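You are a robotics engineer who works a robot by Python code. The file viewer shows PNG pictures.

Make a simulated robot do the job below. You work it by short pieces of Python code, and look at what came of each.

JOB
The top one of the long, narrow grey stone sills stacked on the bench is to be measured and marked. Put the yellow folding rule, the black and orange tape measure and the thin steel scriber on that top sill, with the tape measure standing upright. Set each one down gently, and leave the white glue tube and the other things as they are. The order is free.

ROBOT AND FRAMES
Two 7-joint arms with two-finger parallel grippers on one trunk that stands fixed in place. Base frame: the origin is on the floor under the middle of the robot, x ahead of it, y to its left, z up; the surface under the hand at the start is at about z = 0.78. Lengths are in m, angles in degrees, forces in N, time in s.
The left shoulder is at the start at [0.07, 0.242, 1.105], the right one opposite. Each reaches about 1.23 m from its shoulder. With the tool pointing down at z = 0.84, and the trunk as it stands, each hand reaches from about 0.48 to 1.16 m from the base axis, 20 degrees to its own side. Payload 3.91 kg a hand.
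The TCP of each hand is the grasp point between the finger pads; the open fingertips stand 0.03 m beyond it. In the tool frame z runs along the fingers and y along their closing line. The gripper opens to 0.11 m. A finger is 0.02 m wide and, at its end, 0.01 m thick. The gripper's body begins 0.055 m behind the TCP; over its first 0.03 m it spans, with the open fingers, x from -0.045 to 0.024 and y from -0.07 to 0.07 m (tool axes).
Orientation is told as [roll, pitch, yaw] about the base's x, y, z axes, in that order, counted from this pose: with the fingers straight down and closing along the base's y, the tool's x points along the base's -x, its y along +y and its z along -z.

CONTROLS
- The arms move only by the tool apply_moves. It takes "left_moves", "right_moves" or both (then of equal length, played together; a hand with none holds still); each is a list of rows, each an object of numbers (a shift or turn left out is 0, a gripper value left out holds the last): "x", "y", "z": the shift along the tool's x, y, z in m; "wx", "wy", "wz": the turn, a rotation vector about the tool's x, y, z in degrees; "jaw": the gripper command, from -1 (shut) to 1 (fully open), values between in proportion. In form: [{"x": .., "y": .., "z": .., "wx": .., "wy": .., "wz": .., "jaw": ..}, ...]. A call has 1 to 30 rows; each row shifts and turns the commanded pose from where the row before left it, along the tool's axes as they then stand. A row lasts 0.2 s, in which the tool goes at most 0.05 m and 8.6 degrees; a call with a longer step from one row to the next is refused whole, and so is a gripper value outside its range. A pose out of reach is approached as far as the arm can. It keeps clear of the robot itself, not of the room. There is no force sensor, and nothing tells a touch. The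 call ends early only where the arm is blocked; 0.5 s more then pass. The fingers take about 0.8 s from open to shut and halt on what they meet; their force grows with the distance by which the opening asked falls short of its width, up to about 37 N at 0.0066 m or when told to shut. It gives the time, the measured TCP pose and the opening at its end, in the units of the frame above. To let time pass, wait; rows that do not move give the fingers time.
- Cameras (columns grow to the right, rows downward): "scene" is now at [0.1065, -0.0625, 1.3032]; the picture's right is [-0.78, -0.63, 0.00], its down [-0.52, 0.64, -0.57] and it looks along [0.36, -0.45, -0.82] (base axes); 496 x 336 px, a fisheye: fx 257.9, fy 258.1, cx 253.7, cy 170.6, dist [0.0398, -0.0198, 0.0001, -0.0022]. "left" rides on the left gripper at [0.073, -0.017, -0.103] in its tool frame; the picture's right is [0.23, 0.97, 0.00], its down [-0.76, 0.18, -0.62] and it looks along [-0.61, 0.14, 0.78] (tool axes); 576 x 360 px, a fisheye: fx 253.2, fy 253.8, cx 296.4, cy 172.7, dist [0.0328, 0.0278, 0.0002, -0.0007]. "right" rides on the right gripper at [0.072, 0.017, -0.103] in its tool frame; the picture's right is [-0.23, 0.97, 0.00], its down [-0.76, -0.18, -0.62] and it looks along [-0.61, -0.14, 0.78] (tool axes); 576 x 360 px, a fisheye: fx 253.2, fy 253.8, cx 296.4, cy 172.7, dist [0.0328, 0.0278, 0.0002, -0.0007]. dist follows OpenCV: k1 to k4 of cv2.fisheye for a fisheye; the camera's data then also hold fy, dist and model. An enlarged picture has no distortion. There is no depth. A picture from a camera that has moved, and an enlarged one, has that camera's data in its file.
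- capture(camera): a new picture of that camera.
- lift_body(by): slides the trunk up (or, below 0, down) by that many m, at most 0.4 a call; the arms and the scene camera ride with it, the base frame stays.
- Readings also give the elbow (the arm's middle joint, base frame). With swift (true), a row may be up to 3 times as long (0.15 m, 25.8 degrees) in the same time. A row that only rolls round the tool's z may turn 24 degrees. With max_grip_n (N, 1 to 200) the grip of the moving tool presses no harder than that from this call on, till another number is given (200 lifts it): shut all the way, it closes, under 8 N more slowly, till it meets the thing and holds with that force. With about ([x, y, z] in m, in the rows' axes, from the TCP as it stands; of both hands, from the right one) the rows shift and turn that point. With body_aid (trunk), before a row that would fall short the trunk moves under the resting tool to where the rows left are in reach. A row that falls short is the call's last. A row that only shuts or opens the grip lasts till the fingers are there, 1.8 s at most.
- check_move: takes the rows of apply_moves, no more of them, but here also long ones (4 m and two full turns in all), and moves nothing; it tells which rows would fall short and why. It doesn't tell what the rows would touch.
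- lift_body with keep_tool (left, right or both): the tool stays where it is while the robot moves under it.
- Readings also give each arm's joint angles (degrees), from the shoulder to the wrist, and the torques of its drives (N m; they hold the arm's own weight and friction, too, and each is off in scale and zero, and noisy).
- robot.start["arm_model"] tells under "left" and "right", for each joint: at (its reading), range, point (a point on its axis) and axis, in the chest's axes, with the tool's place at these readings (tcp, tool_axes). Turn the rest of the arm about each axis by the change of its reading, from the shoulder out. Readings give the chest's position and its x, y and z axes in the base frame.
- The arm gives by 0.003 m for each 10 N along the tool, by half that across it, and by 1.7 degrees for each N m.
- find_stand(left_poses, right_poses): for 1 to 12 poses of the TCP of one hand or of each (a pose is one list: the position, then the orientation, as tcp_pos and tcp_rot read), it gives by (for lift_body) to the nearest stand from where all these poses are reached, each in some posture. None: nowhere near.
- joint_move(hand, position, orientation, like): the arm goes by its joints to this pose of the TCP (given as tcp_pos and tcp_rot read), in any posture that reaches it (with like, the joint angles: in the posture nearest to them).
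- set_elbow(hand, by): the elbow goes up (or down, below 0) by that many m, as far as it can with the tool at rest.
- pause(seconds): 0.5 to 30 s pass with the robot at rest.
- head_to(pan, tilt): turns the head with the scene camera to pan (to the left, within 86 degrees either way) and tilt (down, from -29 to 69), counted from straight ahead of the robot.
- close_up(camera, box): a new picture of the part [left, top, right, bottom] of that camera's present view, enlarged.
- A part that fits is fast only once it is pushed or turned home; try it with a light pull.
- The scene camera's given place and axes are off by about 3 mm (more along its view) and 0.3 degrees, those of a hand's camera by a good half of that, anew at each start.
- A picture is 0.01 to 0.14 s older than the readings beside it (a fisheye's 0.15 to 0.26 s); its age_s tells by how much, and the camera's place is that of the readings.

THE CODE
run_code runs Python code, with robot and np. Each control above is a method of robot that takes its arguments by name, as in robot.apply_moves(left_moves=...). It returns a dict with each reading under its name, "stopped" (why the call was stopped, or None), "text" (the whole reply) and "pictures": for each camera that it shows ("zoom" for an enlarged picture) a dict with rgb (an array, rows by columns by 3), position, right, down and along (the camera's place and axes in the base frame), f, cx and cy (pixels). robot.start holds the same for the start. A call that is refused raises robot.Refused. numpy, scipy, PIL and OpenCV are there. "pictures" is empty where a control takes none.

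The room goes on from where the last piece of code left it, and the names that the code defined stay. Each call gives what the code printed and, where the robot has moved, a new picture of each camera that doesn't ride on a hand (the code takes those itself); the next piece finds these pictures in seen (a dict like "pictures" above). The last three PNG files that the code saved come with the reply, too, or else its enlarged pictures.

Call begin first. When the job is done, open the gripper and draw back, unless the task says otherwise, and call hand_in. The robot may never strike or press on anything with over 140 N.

Request:
begin()

```text
The code runs in /workdir/runs/start0.
time: 0.0
left_tcp_pos: [0.7018, -0.1184, 1.0598]
left_tcp_rot: [0.0, 0.1, 0.0]
left_gripper_width: 0.1102
left_joint angles: [81.6, 12.9, -63.3, 99.0, 84.8, -115.4, 82.9]
left_joint torques: [46.96, 2.82, 9.32, 4.44, -0.52, -0.09, -0.47]
left_elbow: [0.6014, 0.3312, 1.0435]
right_tcp_pos: [0.6136, -0.642, 1.1471]
right_tcp_rot: [0.0, 0.0, 0.1]
right_gripper_width: 0.1098
right_joint angles: [-2.7, 111.0, 11.7, 103.2, 112.1, -92.9, 16.5]
right_joint torques: [13.56, 52.35, 22.23, -7.57, -0.24, 0.17, -0.06]
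right_elbow: [0.1129, -0.7426, 1.3045]
trunk travel left (down, up): [-0.55, 0.39]
chest position: [0.0089, -0.0046, 1.1031]
chest axes: [[1.0, 0.0004, -0.0083], [-0.0004, 1.0, 0.0046], [0.0083, -0.0046, 1.0]]
head pan, tilt: [-51.1, 54.5]
at 0 s; pictures: scene
```

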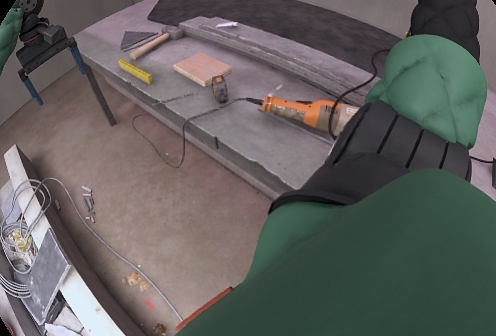

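```python
from PIL import Image
import json
print(robot.start.keys())
print(robot.start['arm_model'])
p=robot.start['pictures']['scene']
print({k:v for k,v in p.items() if k!='rgb'})
r=robot.close_up(camera='scene', box=[100,0,400,200])
print(r['text'])
Image.fromarray(r['pictures']['zoom']['rgb']).save('z.png')
for c in ['left','right']:
    r=robot.capture(camera=c)
    Image.fromarray(r['pictures'][c]['rgb']).save(c+'.png')
    print({k:v for k,v in r['pictures'][c].items() if k!='rgb'})
```

```text
dict_keys(['stopped', 'text', 'time', 'left_tcp_pos', 'left_tcp_rot', 'left_gripper_width', 'left_joint angles', 'left_joint torques', 'left_elbow', 'right_tcp_pos', 'right_tcp_rot', 'right_gripper_width', 'right_joint angles', 'right_joint torques', 'right_elbow', 'trunk travel left (down, up)', 'chest position', 'chest axes', 'head pan, tilt', 'pictures', 'arm_model'])
{'left': {'at': [81.62, 12.88, -63.29, 99.01, 84.79, -115.4, 82.95], 'range': [[-66.0, 170.0], [-23.0, 147.0], [-147.0, 147.0], [2.0, 144.0], [-164.0, 164.0], [-115.0, 115.0], [-172.0, 172.0]], 'point': [[0.0608, 0.161, 0.0005], [0.0608, 0.2476, 0.0001], [0.2174, 0.2837, -0.0218], [0.5926, 0.3356, -0.0573], [0.6462, 0.1961, 0.0102], [0.6818, -0.1071, 0.1588], [0.6826, -0.1075, 0.1038]], 'axis': [[0.0, -1.0, 0.0046], [0.1375, 0.0046, 0.9905], [-0.9656, -0.2223, 0.135], [-0.0236, -0.4423, -0.8966], [-0.1047, 0.893, -0.4378], [-0.9923, -0.1234, -0.0144], [-0.0155, 0.008, 0.9998]], 'slides': [False, False, False, False, False, False, False], 'tcp': [0.6847, -0.1086, -0.0312], 'tool_axes': [[-0.9999, -0.0007, -0.0155], [-0.0005, 1.0, -0.0081], [0.0155, -0.008, -0.9998]]}, 'right': {'at': [-2.72, 111.01, 11.69, 103.22, 112.09, -92.9, 16.47], 'range': [[-66.0, 170.0], [-23.0, 147.0], [-147.0, 147.0], [2.0, 144.0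], [-164.0, 164.0], [-115.0, 115.0], [-172.0, 172.0]], 'point': [[0.0608, -0.1508, 0.002], [0.0608, -0.2374, 0.0024], [0.063, -0.3886, 0.0612], [0.1049, -0.7386, 0.204], [0.2666, -0.7262, 0.2285], [0.5913, -0.6297, 0.25], [0.5922, -0.6302, 0.1951]], 'axis': [[0.0, -1.0, 0.0046], [-0.9992, 0.0002, 0.0391], [0.014, -0.9319, 0.3625], [-0.1667, 0.3553, 0.9198], [0.9566, 0.2844, 0.0635], [0.2842, -0.9587, 0.0129], [0.0161, -0.0087, -0.9998]], 'slides': [False, False, False, False, False, False, False], 'tcp': [0.5944, -0.6313, 0.0601], 'tool_axes': [[-0.9999, -0.0008, -0.0161], [-0.0007, 1.0, -0.0087], [0.0161, -0.0087, -0.9998]]}}
{'position': array([ 0.1065, -0.0625,  1.3032]), 'right': array([-0.7785, -0.6276,  0.0036]), 'down': array([-0.5157,  0.6364, -0.5736]), 'along': array([ 0.3577, -0.4484, -0.8191]), 'f': 257.9, 'cx': 253.7, 'cy': 170.6, 'fy': 258.1, 'dist': array([ 0.0398, -0.0198,  0.0001, -0.0022]), 'model': 'fisheye', 'age_s': 0.236}
1.24 times; it has an f, cx and cy of its own
{'position': array([ 0.6298, -0.1351,  1.1633]), 'right': array([-0.2277,  0.9737,  0.0016]), 'down': array([0.7617, 0.1771, 0.6232]), 'along': array([ 0.6065,  0.1432, -0.782 ]), 'f': 253.2, 'cx': 296.4, 'cy': 172.7, 'fy': 253.8, 'dist': array([ 0.0328,  0.0278,  0.0002, -0.0007]), 'model': 'fisheye', 'age_s': 0.245}
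{'position': array([ 0.5418, -0.6247,  1.2509]), 'right': array([0.2259, 0.9741, 0.0013]), 'down': array([ 0.7625, -0.1776,  0.6221]), 'along': array([ 0.6062, -0.1395, -0.783 ]), 'f': 253.2, 'cx': 296.4, 'cy': 172.7, 'fy': 253.8, 'dist': array([ 0.0328,  0.0278,  0.0002, -0.0007]), 'model': 'fisheye', 'age_s': 0.223}
at 0 s; pictures: z.png, left.png, right.png
```

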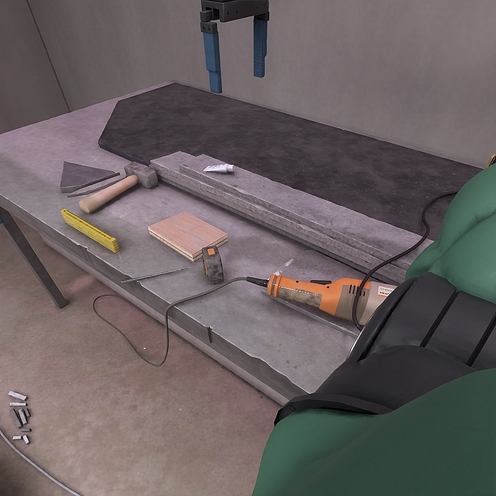

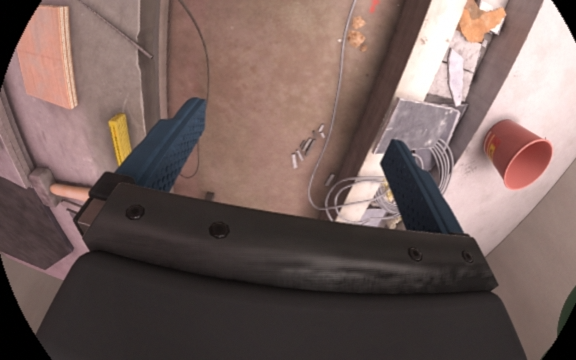

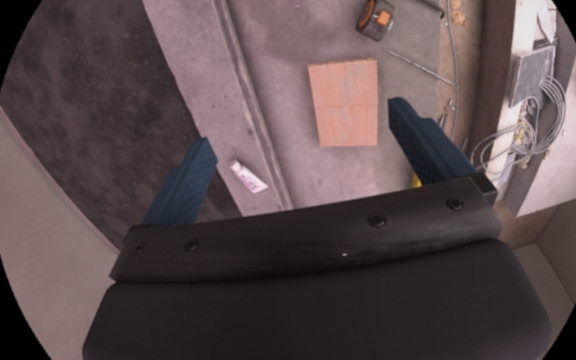

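```python
import cv2
from scipy.spatial.transform import Rotation as Rot
def ray(p,u,v):
    if p.get('model')=='fisheye':
        K=np.array([[p['f'],0,p['cx']],[0,p['fy'],p['cy']],[0,0,1.]])
        xy=cv2.fisheye.undistortPoints(np.array([[[u,v]]],float),K,np.array(p['dist'],float))[0,0]
    else:
        xy=np.array([(u-p['cx'])/p['f'],(v-p['cy'])/p.get('fy',p['f'])])
    d=xy[0]*np.array(p['right'])+xy[1]*np.array(p['down'])+np.array(p['along'])
    return np.array(p['position']),d/np.linalg.norm(d)
def onz(p,u,v,z):
    o,d=ray(p,u,v); return o+d*(z-o[2])/d[2]
def proj(p,X):
    X=np.array(X,float)-p['position']
    c=np.array([X@p['right'],X@p['down'],X@p['along']])
    if p.get('model')=='fisheye':
        K=np.array([[p['f'],0,p['cx']],[0,p['fy'],p['cy']],[0,0,1.]])
        return cv2.fisheye.distortPoints(np.array([[c[:2]/c[2]]]),K,np.array(p['dist'],float))[0,0]
    return np.array([p['cx']+p['f']*c[0]/c[2],p['cy']+p.get('fy',p['f'])*c[1]/c[2]])
def tri(obs):
    A=np.zeros((3,3));b=np.zeros(3);L=[]
    for p,u,v in obs:
        o,d=ray(p,u,v);M=np.eye(3)-np.outer(d,d);A+=M;b+=M@o;L.append((o,M))
    X=np.linalg.solve(A,b)
    return X,[round(float(np.linalg.norm(M@(X-o))),4) for o,M in L]
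def save(p,name,s=1):
    im=Image.fromarray(p['rgb'])
    if s!=1: im=im.resize((int(im.width*s),int(im.height*s)),Image.LANCZOS)
    im.save(name)
def zoom(cam,box,name=None,s=1):
    r=robot.close_up(camera=cam,box=list(box));p=r['pictures']['zoom']
    if name: save(p,name,s)
    return p
np.set_printoptions(precision=4,suppress=True)
S1=zoom('scene',[110,30,250,130],'a.png',2)
S2=zoom('scene',[170,0,310,100],'b.png',2)
R1=zoom('right',[200,0,470,200],'c.png',2)
for p in (S1,S2,R1): print(p['rgb'].shape,{k:v for k,v in p.items() if k!='rgb'})
```

```text
(496, 496, 3) {'position': array([ 0.1065, -0.0625,  1.3032]), 'right': array([-0.7785, -0.6276,  0.0036]), 'down': array([-0.5157,  0.6364, -0.5736]), 'along': array([ 0.3577, -0.4484, -0.8191]), 'f': 735.8, 'cx': 506.4, 'cy': 553.7, 'age_s': 0.236}
(496, 496, 3) {'position': array([ 0.1065, -0.0625,  1.3032]), 'right': array([-0.7785, -0.6276,  0.0036]), 'down': array([-0.5157,  0.6364, -0.5736]), 'along': array([ 0.3577, -0.4484, -0.8191]), 'f': 766.2, 'cx': 299.1, 'cy': 659.9, 'age_s': 0.236}
(576, 576, 3) {'position': array([ 0.5418, -0.6247,  1.2509]), 'right': array([0.2259, 0.9741, 0.0013]), 'down': array([ 0.7625, -0.1776,  0.6221]), 'along': array([ 0.6062, -0.1395, -0.783 ]), 'f': 411.8, 'cx': 190.4, 'cy': 453.2, 'age_s': 0.223}
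at 0 s; pictures: a.png, b.png, c.png
```

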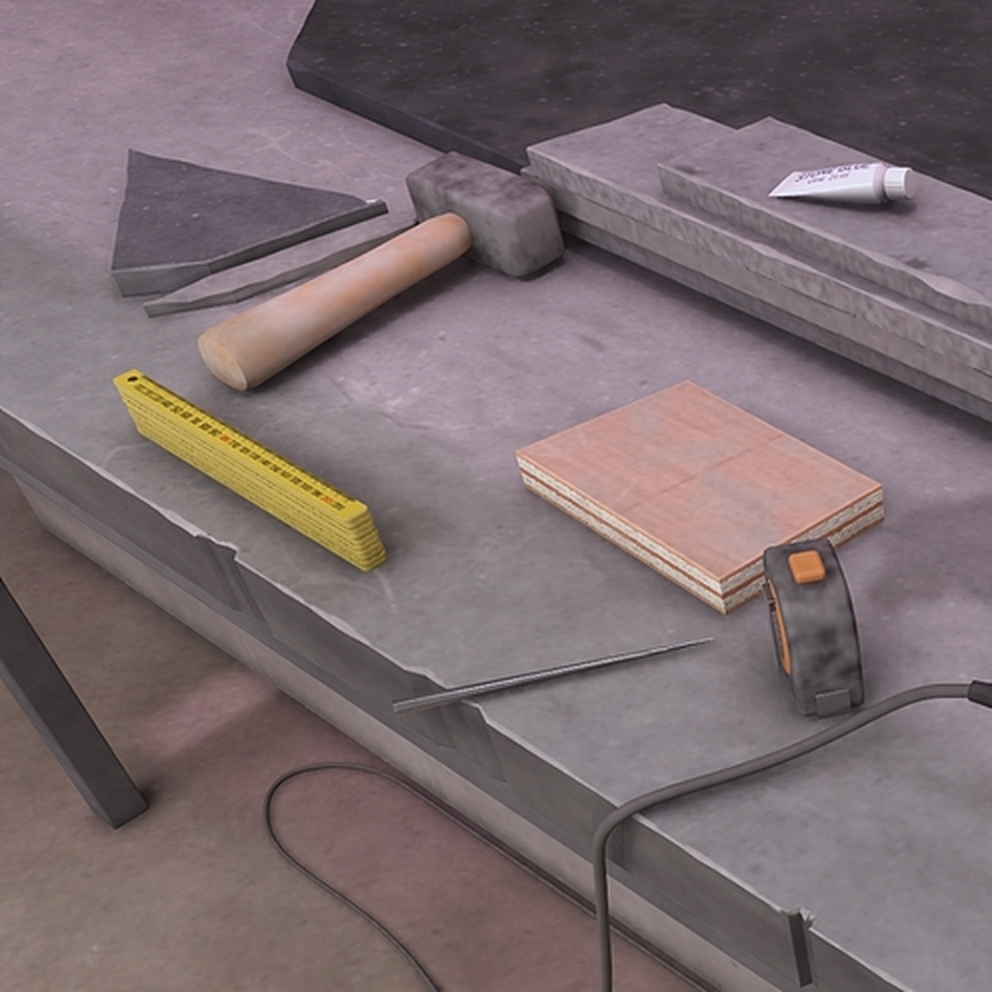

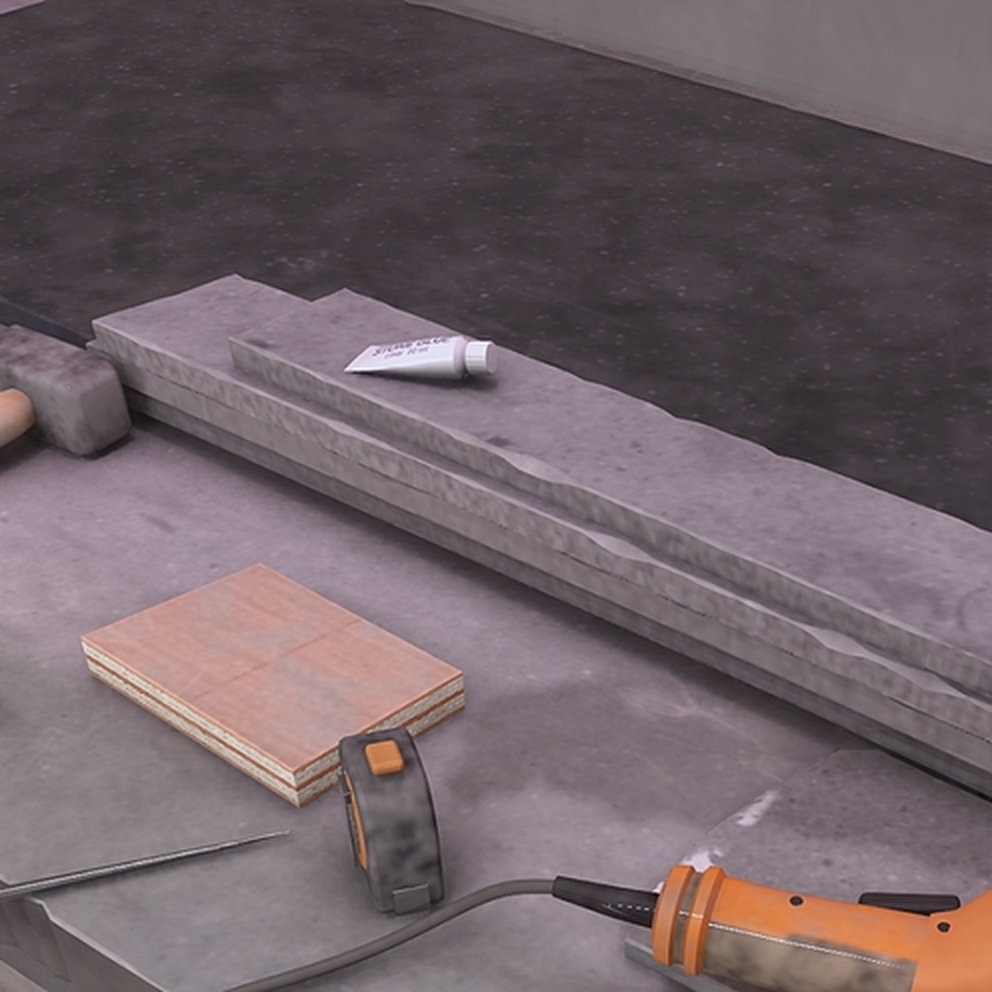

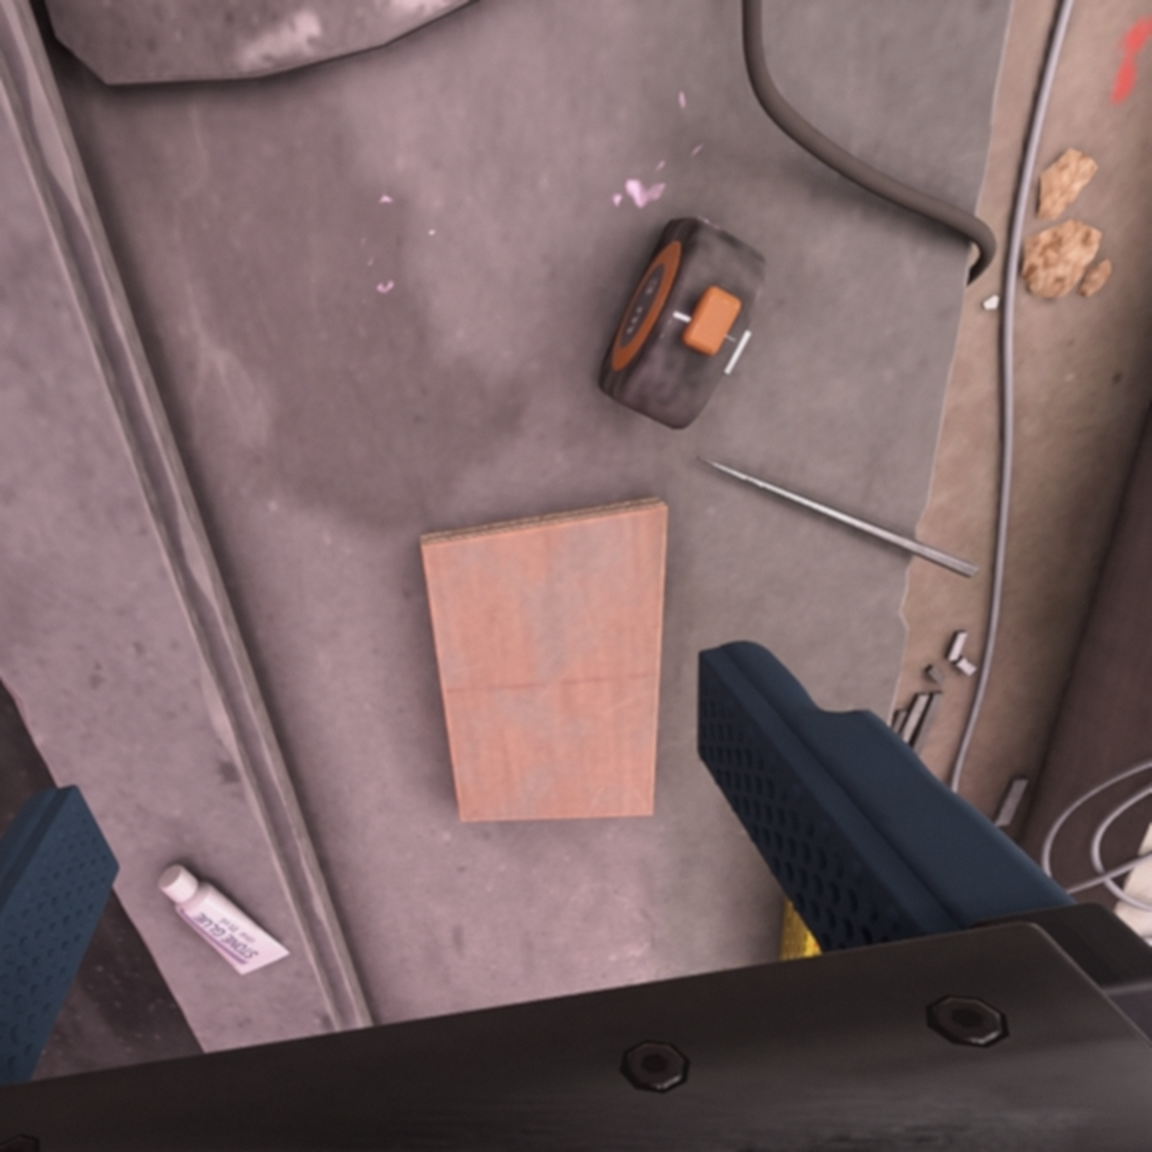

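```python
def h(p,U,V,s=2): return (p,(U+.5)/s-.5,(V+.5)/s-.5)
for n,a,b in [('ply1',(884,486),(421,545)),('ply2',(722,582),(667,503)),('ply3',(515,452),(653,814)),('ply4',(688,380),(461,821)),('tip',(714,639),(699,458)),('end',(394,708),(976,571)),('glue',(768,195),(289,953)),('btn',(806,563),(714,319))]:
    print(n,*tri([h(S1,*a),h(R1,*b)]))
for n,a in [('rule top L',(125,376)),('rule top R',(358,516))]:
    print(n,onz(*h(S1,*a),0.81))
for n,a in [('rule bot L',(140,433)),('rule bot R',(372,572))]:
    print(n,onz(*h(S1,*a),0.78))
for a in [(230,337),(345,289),(991,657),(991,530)]:
    print(a,onz(*h(S2,*a),0.86))
```

```text
ply1 [ 0.6598 -0.631   0.8077] [0.0003, 0.0003]
ply2 [ 0.6687 -0.508   0.8066] [0.0, 0.0]
ply3 [ 0.8526 -0.5189  0.8071] [0.0012, 0.0012]
ply4 [ 0.8287 -0.6381  0.8089] [0.0009, 0.0009]
tip [ 0.657  -0.4867  0.7872] [0.0005, 0.0005]
end [ 0.7471 -0.3398  0.7872] [0.0001, 0.0001]
glue [ 0.8634 -0.7568  0.867 ] [0.0016, 0.0016]
btn [ 0.5915 -0.5017  0.8555] [0.0004, 0.0004]
rule top L [ 1.1041 -0.4178  0.81  ]
rule top R [ 0.8687 -0.4177  0.81  ]
rule bot L [ 1.0965 -0.4073  0.78  ]
rule bot R [ 0.8631 -0.4103  0.78  ]
(230, 337) [ 0.9656 -0.7547  0.86  ]
(345, 289) [ 0.9585 -0.8523  0.86  ]
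(991, 657) [ 0.4033 -0.7504  0.86  ]
(991, 530) [ 0.4666 -0.8577  0.86  ]
at 0 s; pictures: none, as the robot has not moved
```

```python
R0=np.diag([-1.,1,-1])
def Rm(rpy): return Rot.from_euler('xyz',rpy,degrees=True).as_matrix()@R0
state={'last':robot.start}
cmd={h_:(np.array(robot.start[h_+'_tcp_pos']),Rm(robot.start[h_+'_tcp_rot'])) for h_ in('left','right')}
def rows_to(hand,pos,rpy,step=0.04,astep=7,start=None,jaw=None):
    p0,Ra=start if start is not None else cmd[hand]
    Rb=Rm(rpy); pos=np.array(pos,float)
    rv=Rot.from_matrix(Ra.T@Rb).as_rotvec()
    n=int(max(1,np.ceil(np.linalg.norm(pos-p0)/step),np.ceil(np.degrees(np.linalg.norm(rv))/astep)))
    rows=[];R=Ra.copy()
    for i in range(n):
        d=R.T@((pos-p0)/n); w=np.degrees(rv/n)
        row=dict(x=float(d[0]),y=float(d[1]),z=float(d[2]),wx=float(w[0]),wy=float(w[1]),wz=float(w[2]))
        if jaw is not None: row['jaw']=jaw
        rows.append(row); R=R@Rot.from_rotvec(rv/n).as_matrix()
    return rows
def show(r,hand):
    print('t',r['time'],'pos',r[hand+'_tcp_pos'],'rot',r[hand+'_tcp_rot'],'w',r[hand+'_gripper_width'],'elbow',r[hand+'_elbow'],'stopped',r['stopped'])
    print('   q',r[hand+'_joint angles'],'tau',r[hand+'_joint torques'])
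def go(hand,pos,rpy,step=0.04,astep=7,jaw=None,**kw):
    rows=rows_to(hand,pos,rpy,step,astep,jaw=jaw)
    for i in range(0,len(rows),30):
        r=robot.apply_moves(**{hand+'_moves':rows[i:i+30]},**kw)
        state['last']=r
        if r['stopped']:
            print(r['text']); cmd[hand]=(np.array(r[hand+'_tcp_pos']),Rm(r[hand+'_tcp_rot'])); show(r,hand); raise RuntimeError('stopped')
    cmd[hand]=(np.array(pos,float),Rm(rpy)); show(r,hand); return r
def chk(hand,pos,rpy):
    r=robot.check_move(**{hand+'_moves':rows_to(hand,pos,rpy)}); print(r['text'])
def cap(c,name=None,s=2):
    p=robot.capture(camera=c)['pictures'][c]
    if name: save(p,name,s)
    return p
chk('right',[0.62,-0.8,1.15],[0,0,0])
r=go('right',[0.62,-0.8,1.15],[0,0,0])
print(r['text'])
R2=cap('right','a.png')
```

```text
every row is in reach
t 1.9 pos [0.6194, -0.8006, 1.1502] rot [0.1, 0.1, 0.1] w 0.1098 elbow [0.1133, -0.7581, 1.2759] stopped None
   q [-2.6, 108.1, 9.2, 86.6, 107.6, -96.8, -0.5] tau [13.59, 56.43, 23.8, -4.41, -0.26, 0.1, -0.03]
time: 1.9
left_tcp_pos: [0.7016, -0.1188, 1.0598]
left_tcp_rot: [0.0, 0.1, 0.0]
left_gripper_width: 0.1102
left_joint angles: [81.6, 12.9, -63.3, 99.0, 84.8, -115.5, 83.0]
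left_joint torques: [47.13, 2.68, 9.64, 4.72, -0.61, -0.37, -0.17]
left_elbow: [0.6014, 0.3312, 1.0435]
right_tcp_pos: [0.6194, -0.8006, 1.1502]
right_tcp_rot: [0.1, 0.1, 0.1]
right_gripper_width: 0.1098
right_joint angles: [-2.6, 108.1, 9.2, 86.6, 107.6, -96.8, -0.5]
right_joint torques: [13.59, 56.43, 23.8, -4.41, -0.26, 0.1, -0.03]
right_elbow: [0.1133, -0.7581, 1.2759]
right joints allow a turn about the tool's z of: [200.0, -170.0]
trunk travel left (down, up): [-0.55, 0.39]
chest position: [0.0093, -0.0066, 1.1045]
chest axes: [[1.0, -0.0001, -0.0084], [0.0001, 1.0, 0.0053], [0.0084, -0.0053, 1.0]]
head pan, tilt: [-51.1, 54.5]
at 2 s; pictures: scene, a.png
```

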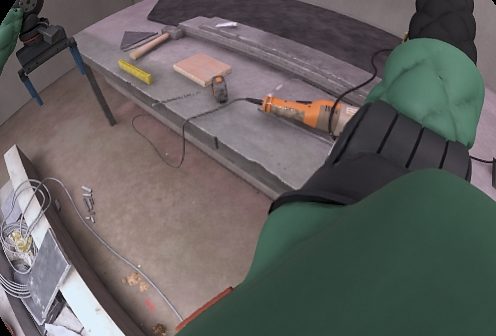

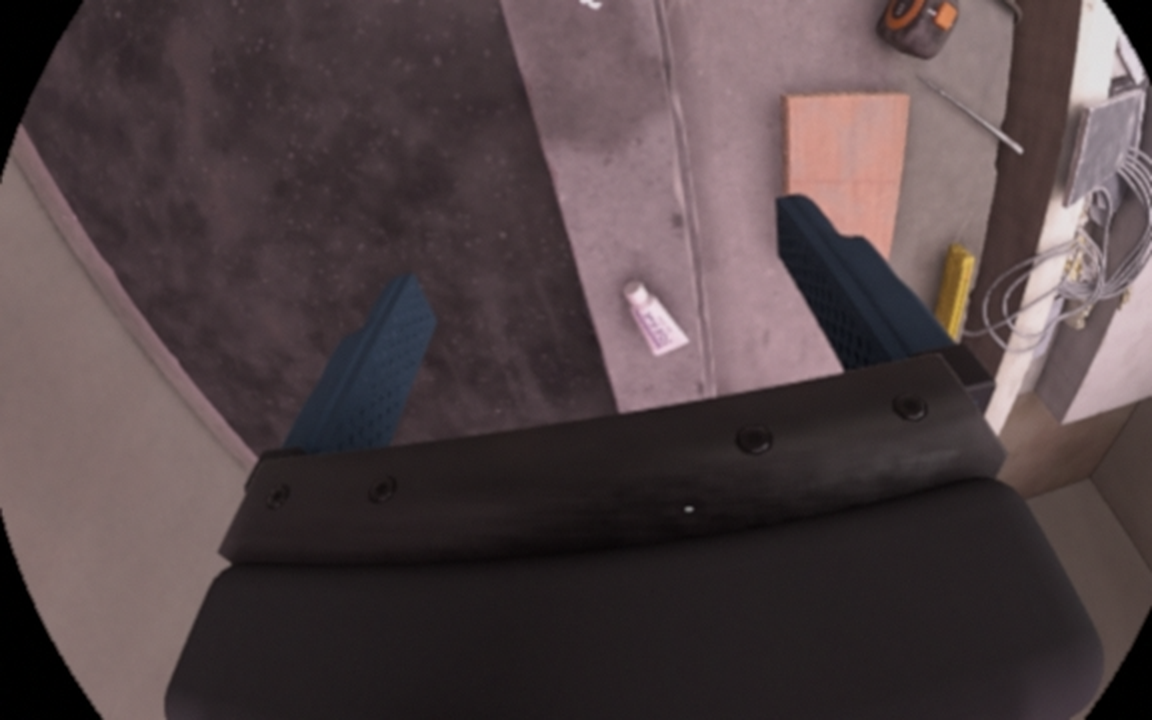

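```python
R2z=zoom('right',[200,0,440,220],'b.png',2)
chk('right',[0.35,-0.8,1.15],[0,0,0])
r=go('right',[0.35,-0.8,1.15],[0,0,0])
R3=cap('right','a.png')
R3z=zoom('right',[200,0,440,220],'c.png',2)
```

```text
every row is in reach
t 5.0 pos [0.3499, -0.8008, 1.153] rot [0.1, 0.1, 0.1] w 0.1098 elbow [-0.1474, -0.692, 1.3134] stopped None
   q [50.9, 126.7, -46.2, 109.5, 114.3, -91.8, -8.1] tau [-2.55, 32.89, 22.9, -7.28, -0.34, -0.12, -0.09]
at 5 s; pictures: scene, b.png, a.png, c.png
```

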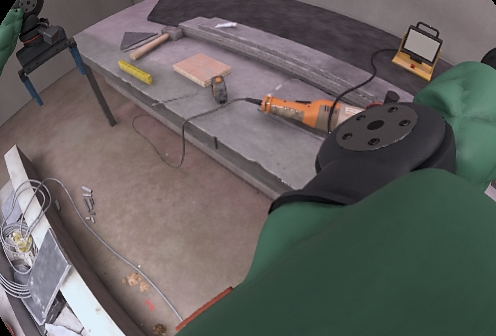

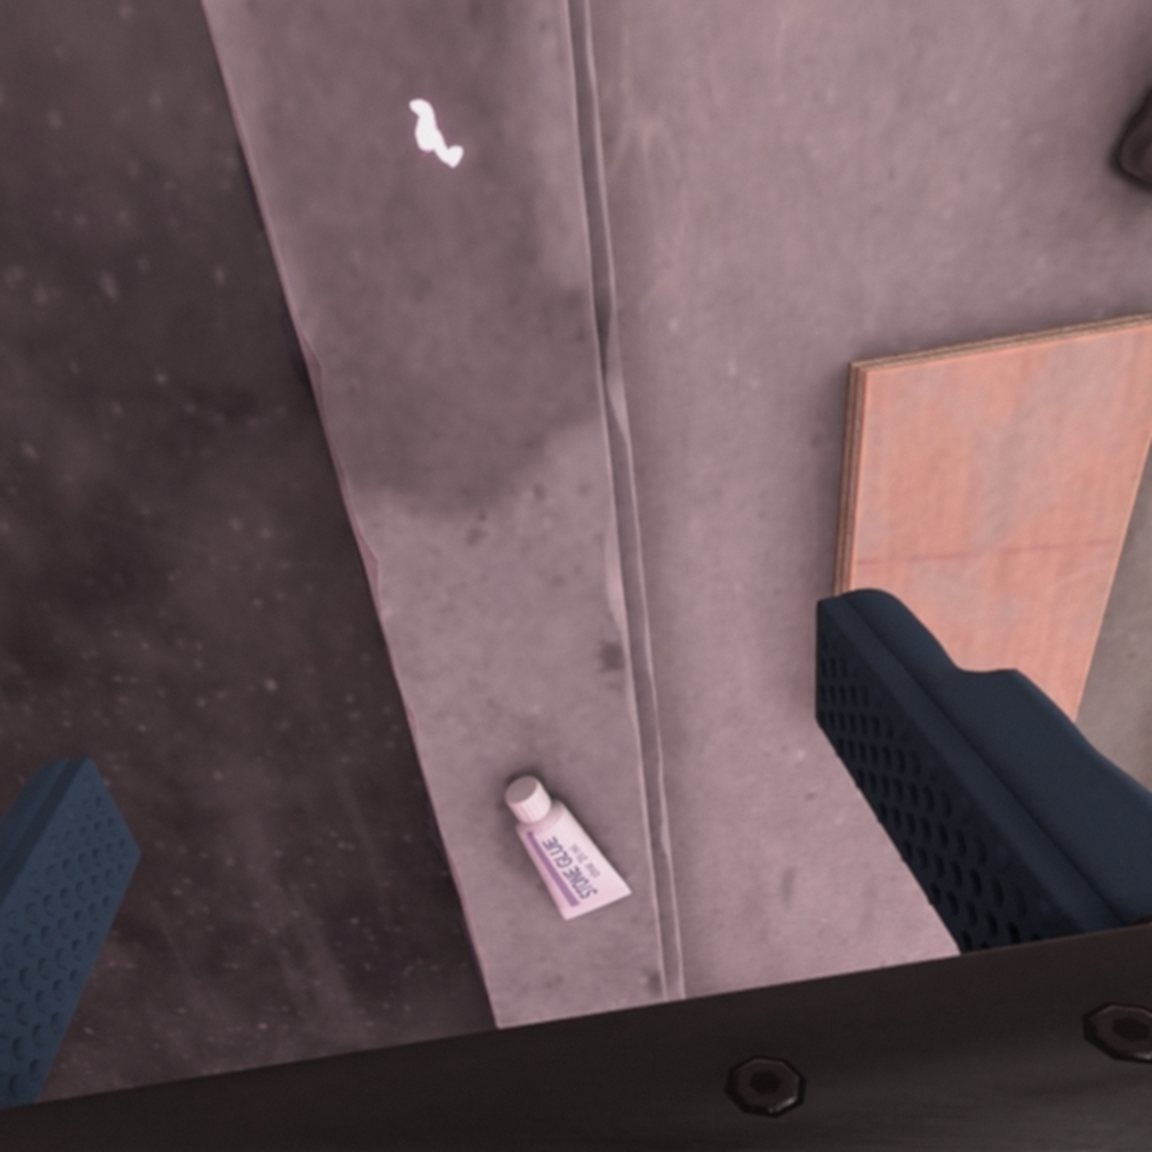

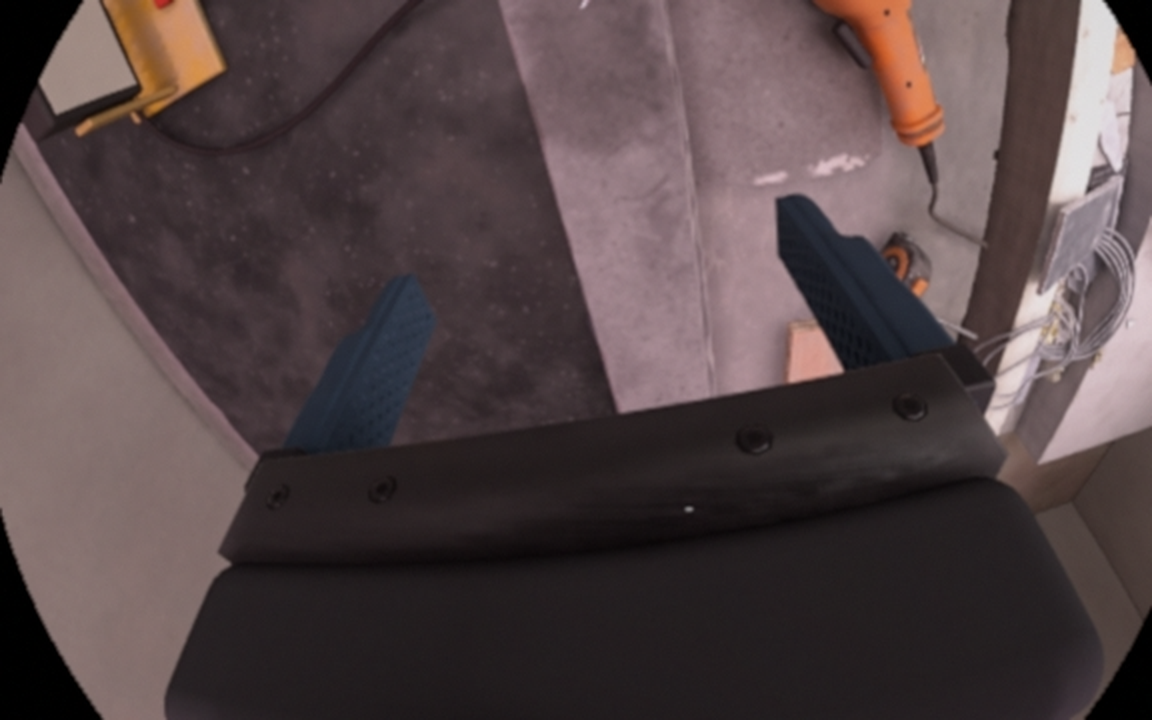

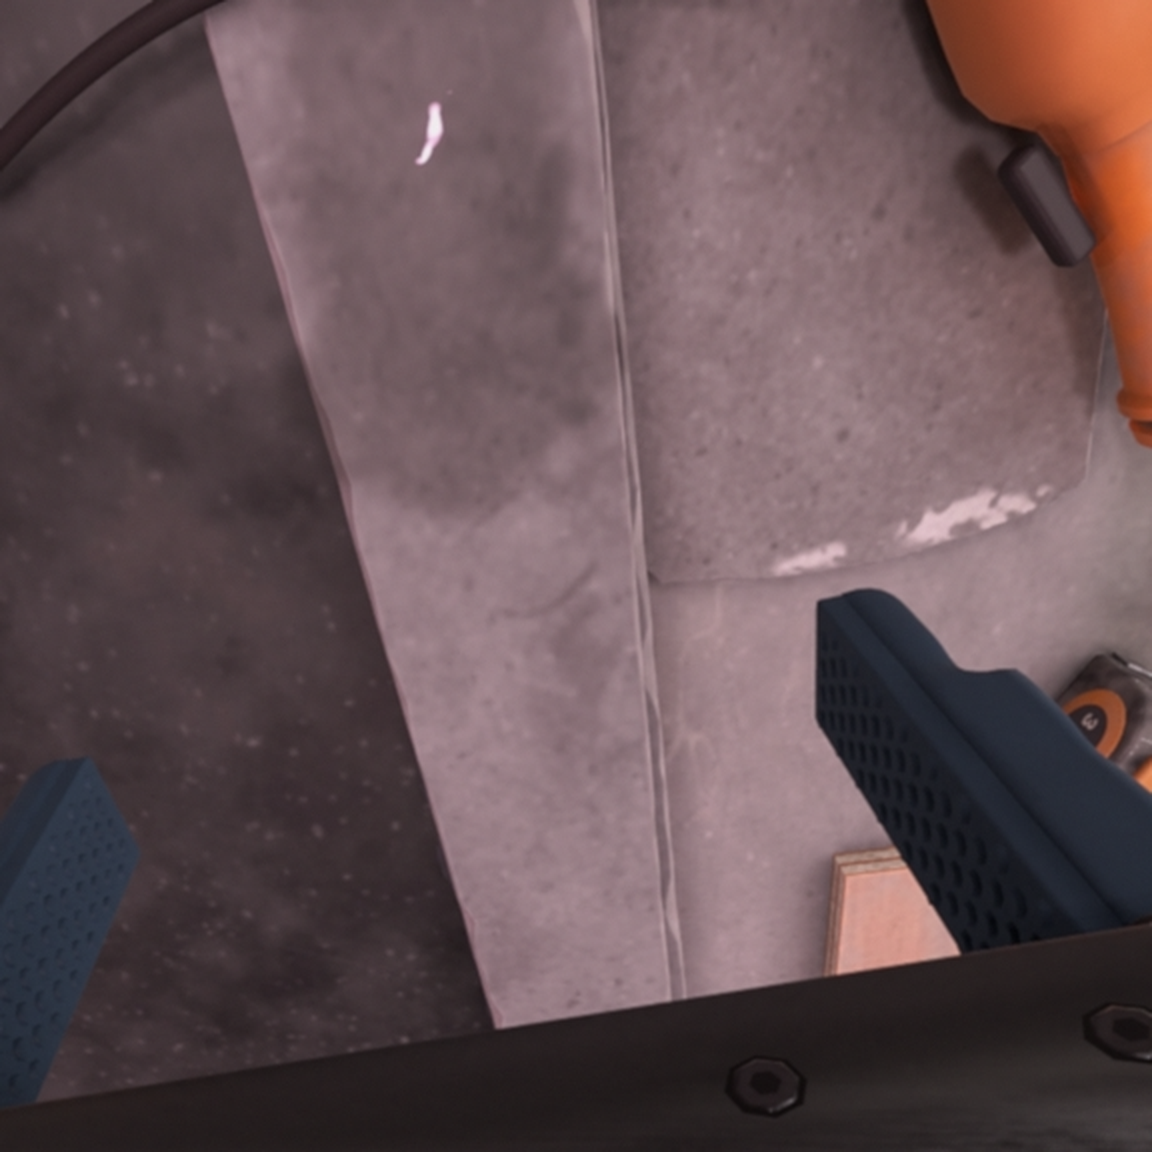

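```python
print(tri([h(S2,497,441),h(R2z,611,657),h(R1,228,771)]))
print(tri([h(S2,497,441),h(R2z,611,657)]))
print(tri([h(R1,228,771),h(R2z,611,657)]))
print(tri([h(S2,257,343),h(R2z,652,980)]))
print('glue',tri([h(S1,768,195),h(R2z,630,893),h(R1,289,953)]))
print('ply',tri([h(S1,884,486),h(R2z,863,368),h(R1,421,545),h(R3z,845,866)]))
def ortho(p,z,xr,yr,res=0.001):
    xs=np.arange(xr[0],xr[1],res);ys=np.arange(yr[1],yr[0],-res)
    X,Y=np.meshgrid(xs,ys);P=np.stack([X,Y,np.full_like(X,z)],-1)-p['position']
    c=np.stack([P@p['right'],P@p['down'],P@p['along']],-1)
    xy=c[...,:2]/c[...,2:]
    if p.get('model')=='fisheye':
        K=np.array([[p['f'],0,p['cx']],[0,p['fy'],p['cy']],[0,0,1.]])
        uv=cv2.fisheye.distortPoints(xy.reshape(-1,1,2),K,np.array(p['dist'],float)).reshape(xy.shape)
    else: uv=xy*p['f']+[p['cx'],p['cy']]
    return cv2.remap(p['rgb'],uv[...,0].astype('f'),uv[...,1].astype('f'),cv2.INTER_CUBIC)
def grid(im,xr,yr,res,g=0.05):
    im=im.copy()
    for x in np.arange(np.ceil(xr[0]/g)*g,xr[1],g):
        u=int(round((x-xr[0])/res));cv2.line(im,(u,0),(u,12),(0,255,0),1);cv2.putText(im,'%.2f'%x,(u+2,22),0,0.35,(0,255,0))
        for y in np.arange(np.ceil(yr[0]/g)*g,yr[1],g):
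            v=int(round((yr[1]-y)/res));cv2.drawMarker(im,(u,v),(0,255,0),0,5)
    for y in np.arange(np.ceil(yr[0]/g)*g,yr[1],g):
        v=int(round((yr[1]-y)/res));cv2.putText(im,'%.2f'%y,(2,v),0,0.35,(0,255,0))
    return im
xr=(0.15,1.05);yr=(-0.92,-0.68)
Image.fromarray(np.vstack([grid(ortho(p,0.865,xr,yr,0.0008),xr,yr,0.0008) for p in (S2,R1,R2z,R3z)])).save('a.png')
```

```text
(array([ 0.735 , -0.7529,  0.8642]), [0.0021, 0.0014, 0.0018])
(array([ 0.7361, -0.7535,  0.8642]), [0.0014, 0.0014])
(array([ 0.7366, -0.7539,  0.8586]), [0.0007, 0.0007])
(array([ 0.9356, -0.7538,  0.8624]), [0.0031, 0.0031])
glue (array([ 0.8659, -0.7592,  0.8646]), [0.0022, 0.0013, 0.0018])
ply (array([ 0.6596, -0.6318,  0.8047]), [0.0023, 0.0007, 0.0016, 0.0033])
at 5 s; pictures: a.png
```

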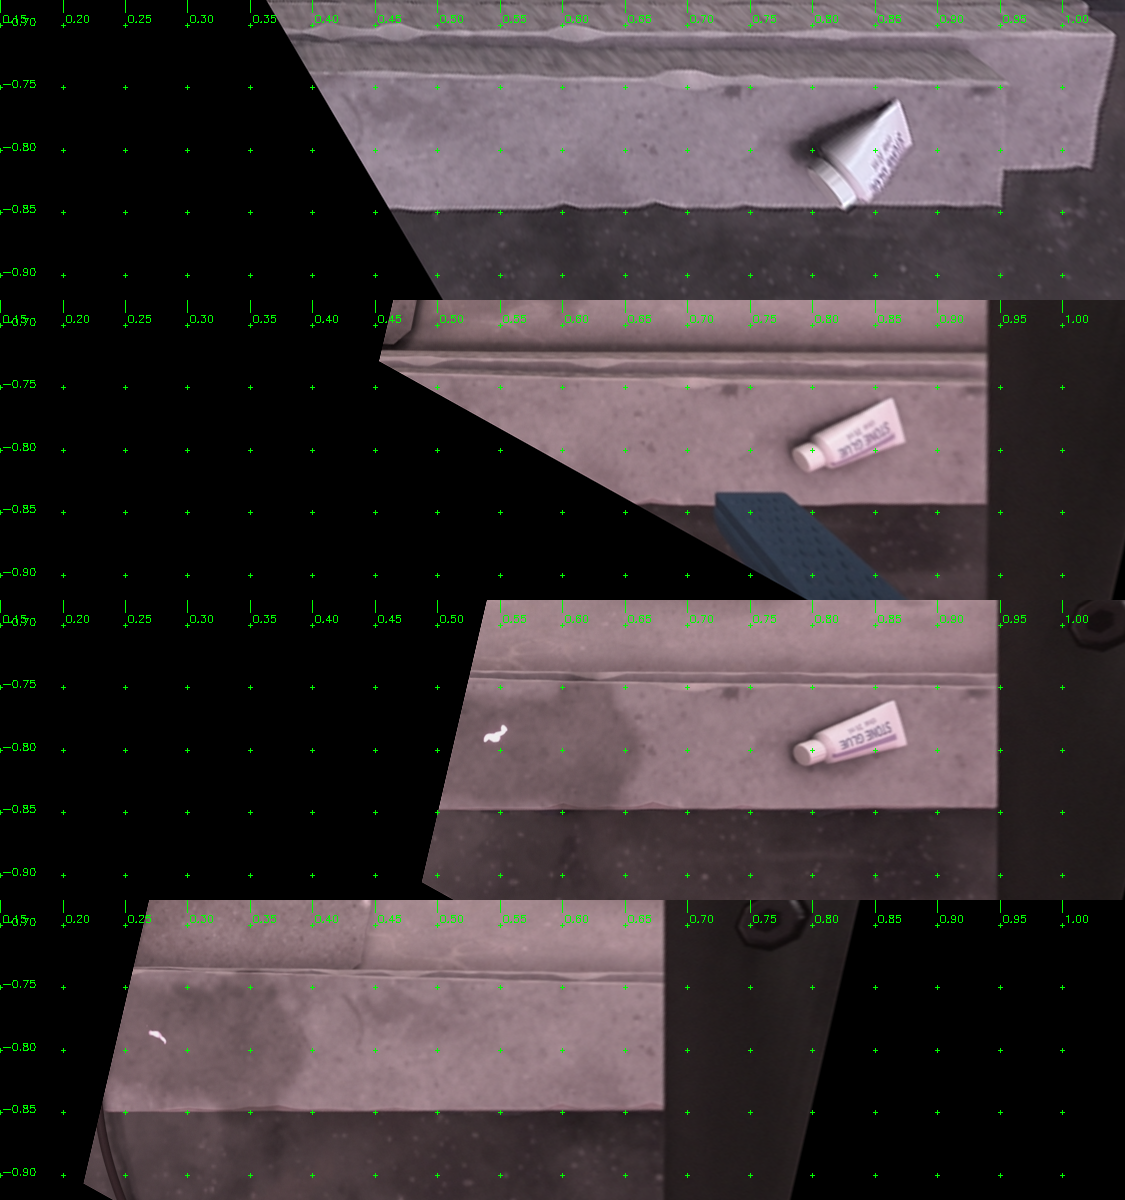

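```python
chk('right',[0.56,-0.48,1.08],[0,0,0])
r=go('right',[0.56,-0.6,1.12],[0,0,0])
r=go('right',[0.56,-0.48,1.0],[0,0,0])
R4=cap('right','a.png')
R4z=zoom('right',[220,0,440,200],'b.png',2)
```

```text
every row is in reach
t 7.2 pos [0.5581, -0.5976, 1.1229] rot [0.0, 0.2, 0.1] w 0.1098 elbow [0.0792, -0.7573, 1.2705] stopped None
   q [9.8, 107.2, 2.5, 113.8, 110.3, -94.2, 23.3] tau [11.65, 49.36, 21.58, -7.07, -0.35, 0.18, -0.01]
t 8.7 pos [0.5601, -0.4773, 1.0015] rot [0.1, 0.1, 0.1] w 0.1098 elbow [0.1402, -0.7453, 1.2967] stopped None
   q [-10.0, 111.2, 10.1, 125.9, 106.4, -77.3, 37.8] tau [14.87, 44.09, 19.46, -5.96, 0.01, 0.39, 0.07]
at 9 s; pictures: scene, a.png, b.png
```

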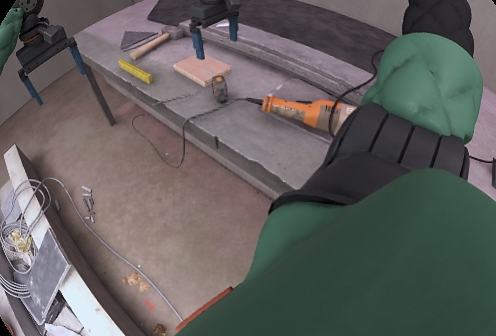

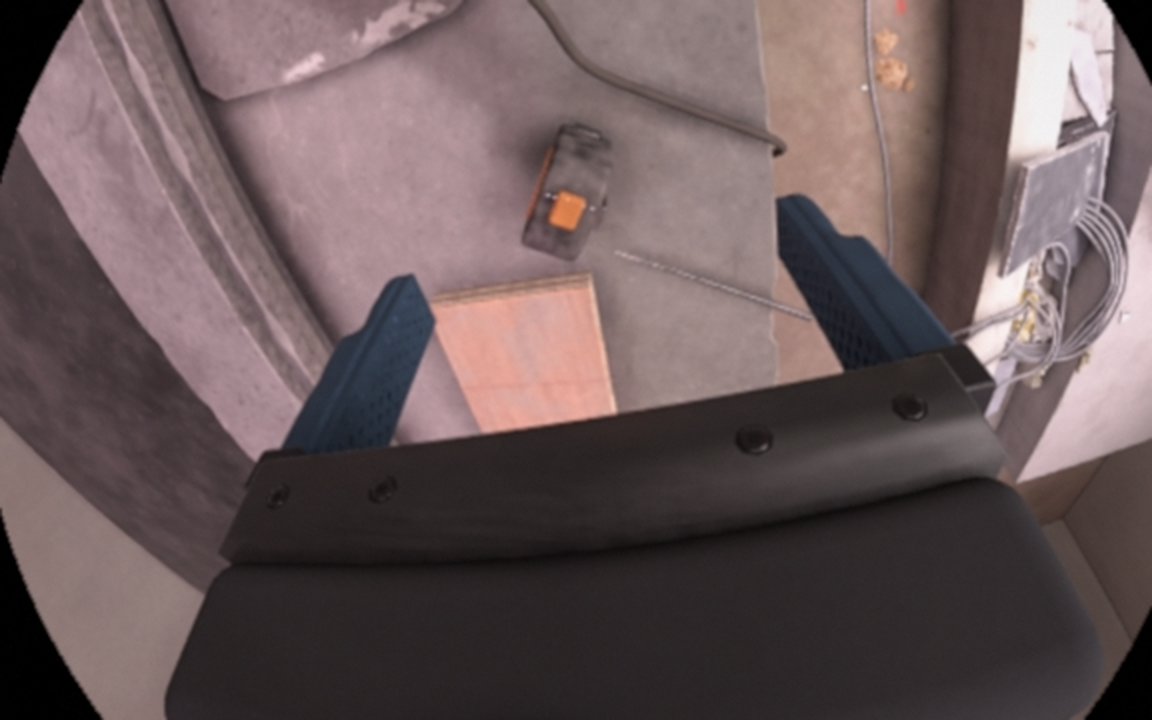

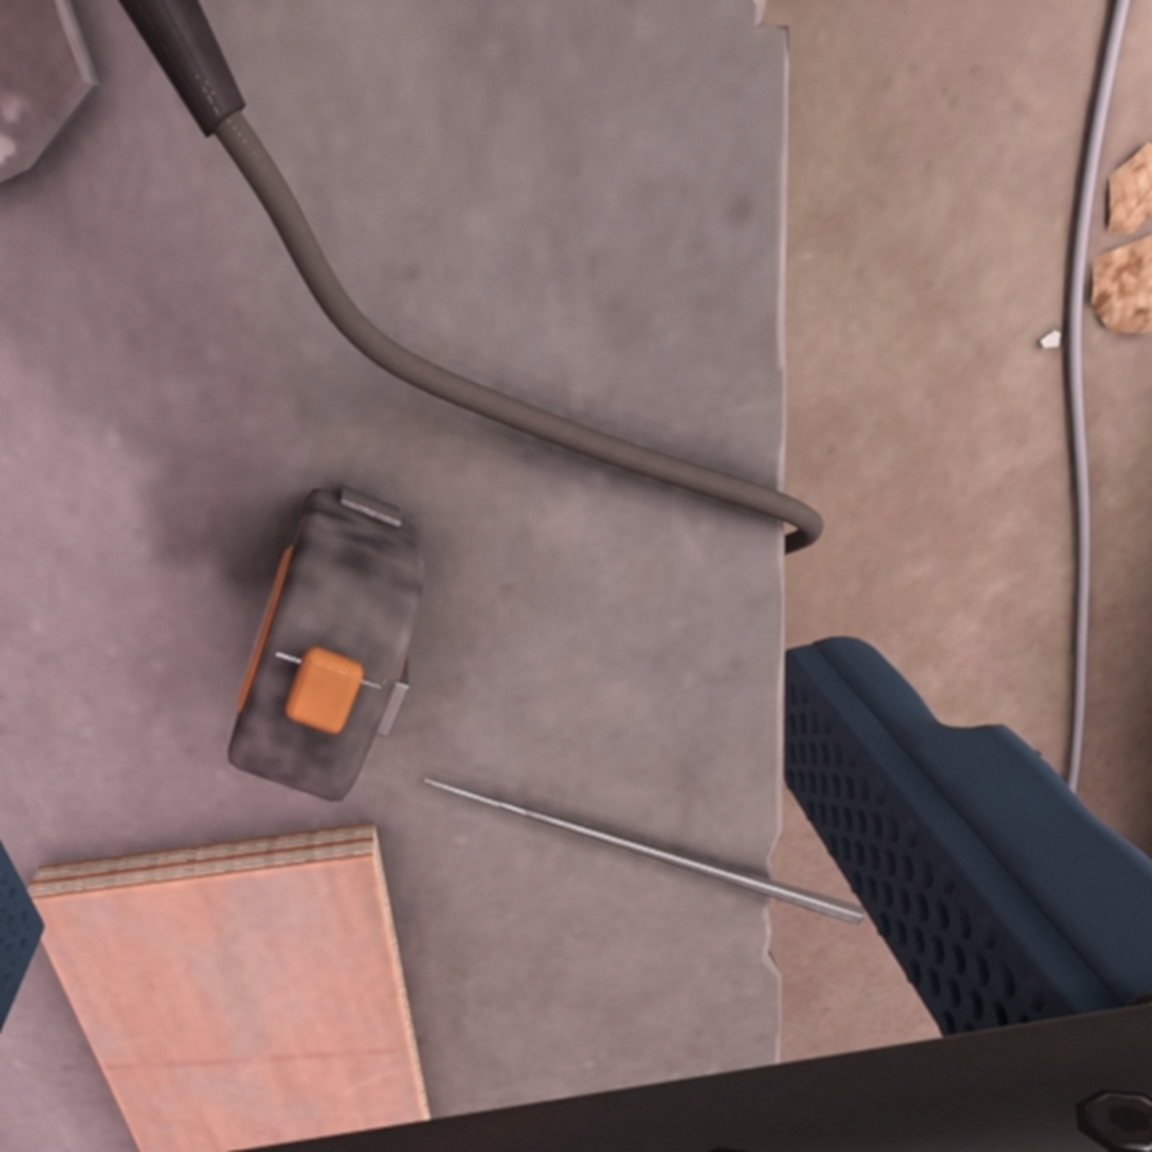

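```python
print('btn',tri([h(S1,806,563),h(R1,714,319),h(R4z,324,693)]))
print('btn',tri([h(R1,714,319),h(R4z,324,693)]))
print('tip',tri([h(S1,714,639),h(R1,699,458),h(R4z,424,780)]))
print('end',tri([h(S1,394,708),h(R1,976,571),h(R4z,861,918)]))
print('tip',tri([h(R1,699,458),h(R4z,424,780)]))
print('end',tri([h(R1,976,571),h(R4z,861,918)]))
print('ply bottom corner',tri([h(S1,724,614),h(R4z,374,826)]))
print('ply top corner',tri([h(S1,722,582),h(R4z,379,855),h(R1,667,503)]))
xr=(0.5,0.8);yr=(-0.58,-0.31)
Image.fromarray(np.vstack([np.hstack([grid(ortho(p,z,xr,yr,0.0005),xr,yr,0.0005) for p in (R1,R4z)]) for z in (0.785,0.845)])).save('a.png')
St=zoom('scene',[195,65,245,115],'b.png',2)
Ss=zoom('scene',[145,80,205,120],'c.png',2)
```

```text
btn (array([ 0.5909, -0.5005,  0.8552]), [0.0011, 0.0013, 0.0019])
btn (array([ 0.5923, -0.4998,  0.8491]), [0.0003, 0.0003])
tip (array([ 0.6564, -0.4857,  0.787 ]), [0.001, 0.0012, 0.0018])
end (array([ 0.7468, -0.3394,  0.7875]), [0.0002, 0.0005, 0.0007])
tip (array([ 0.6585, -0.4848,  0.7802]), [0.0002, 0.0002])
end (array([ 0.748 , -0.3384,  0.7856]), [0.0004, 0.0004])
ply bottom corner (array([ 0.6676, -0.5044,  0.7885]), [0.0001, 0.0001])
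ply top corner (array([ 0.6686, -0.5061,  0.8065]), [0.0017, 0.0033, 0.0019])
at 9 s; pictures: a.png, b.png, c.png
```

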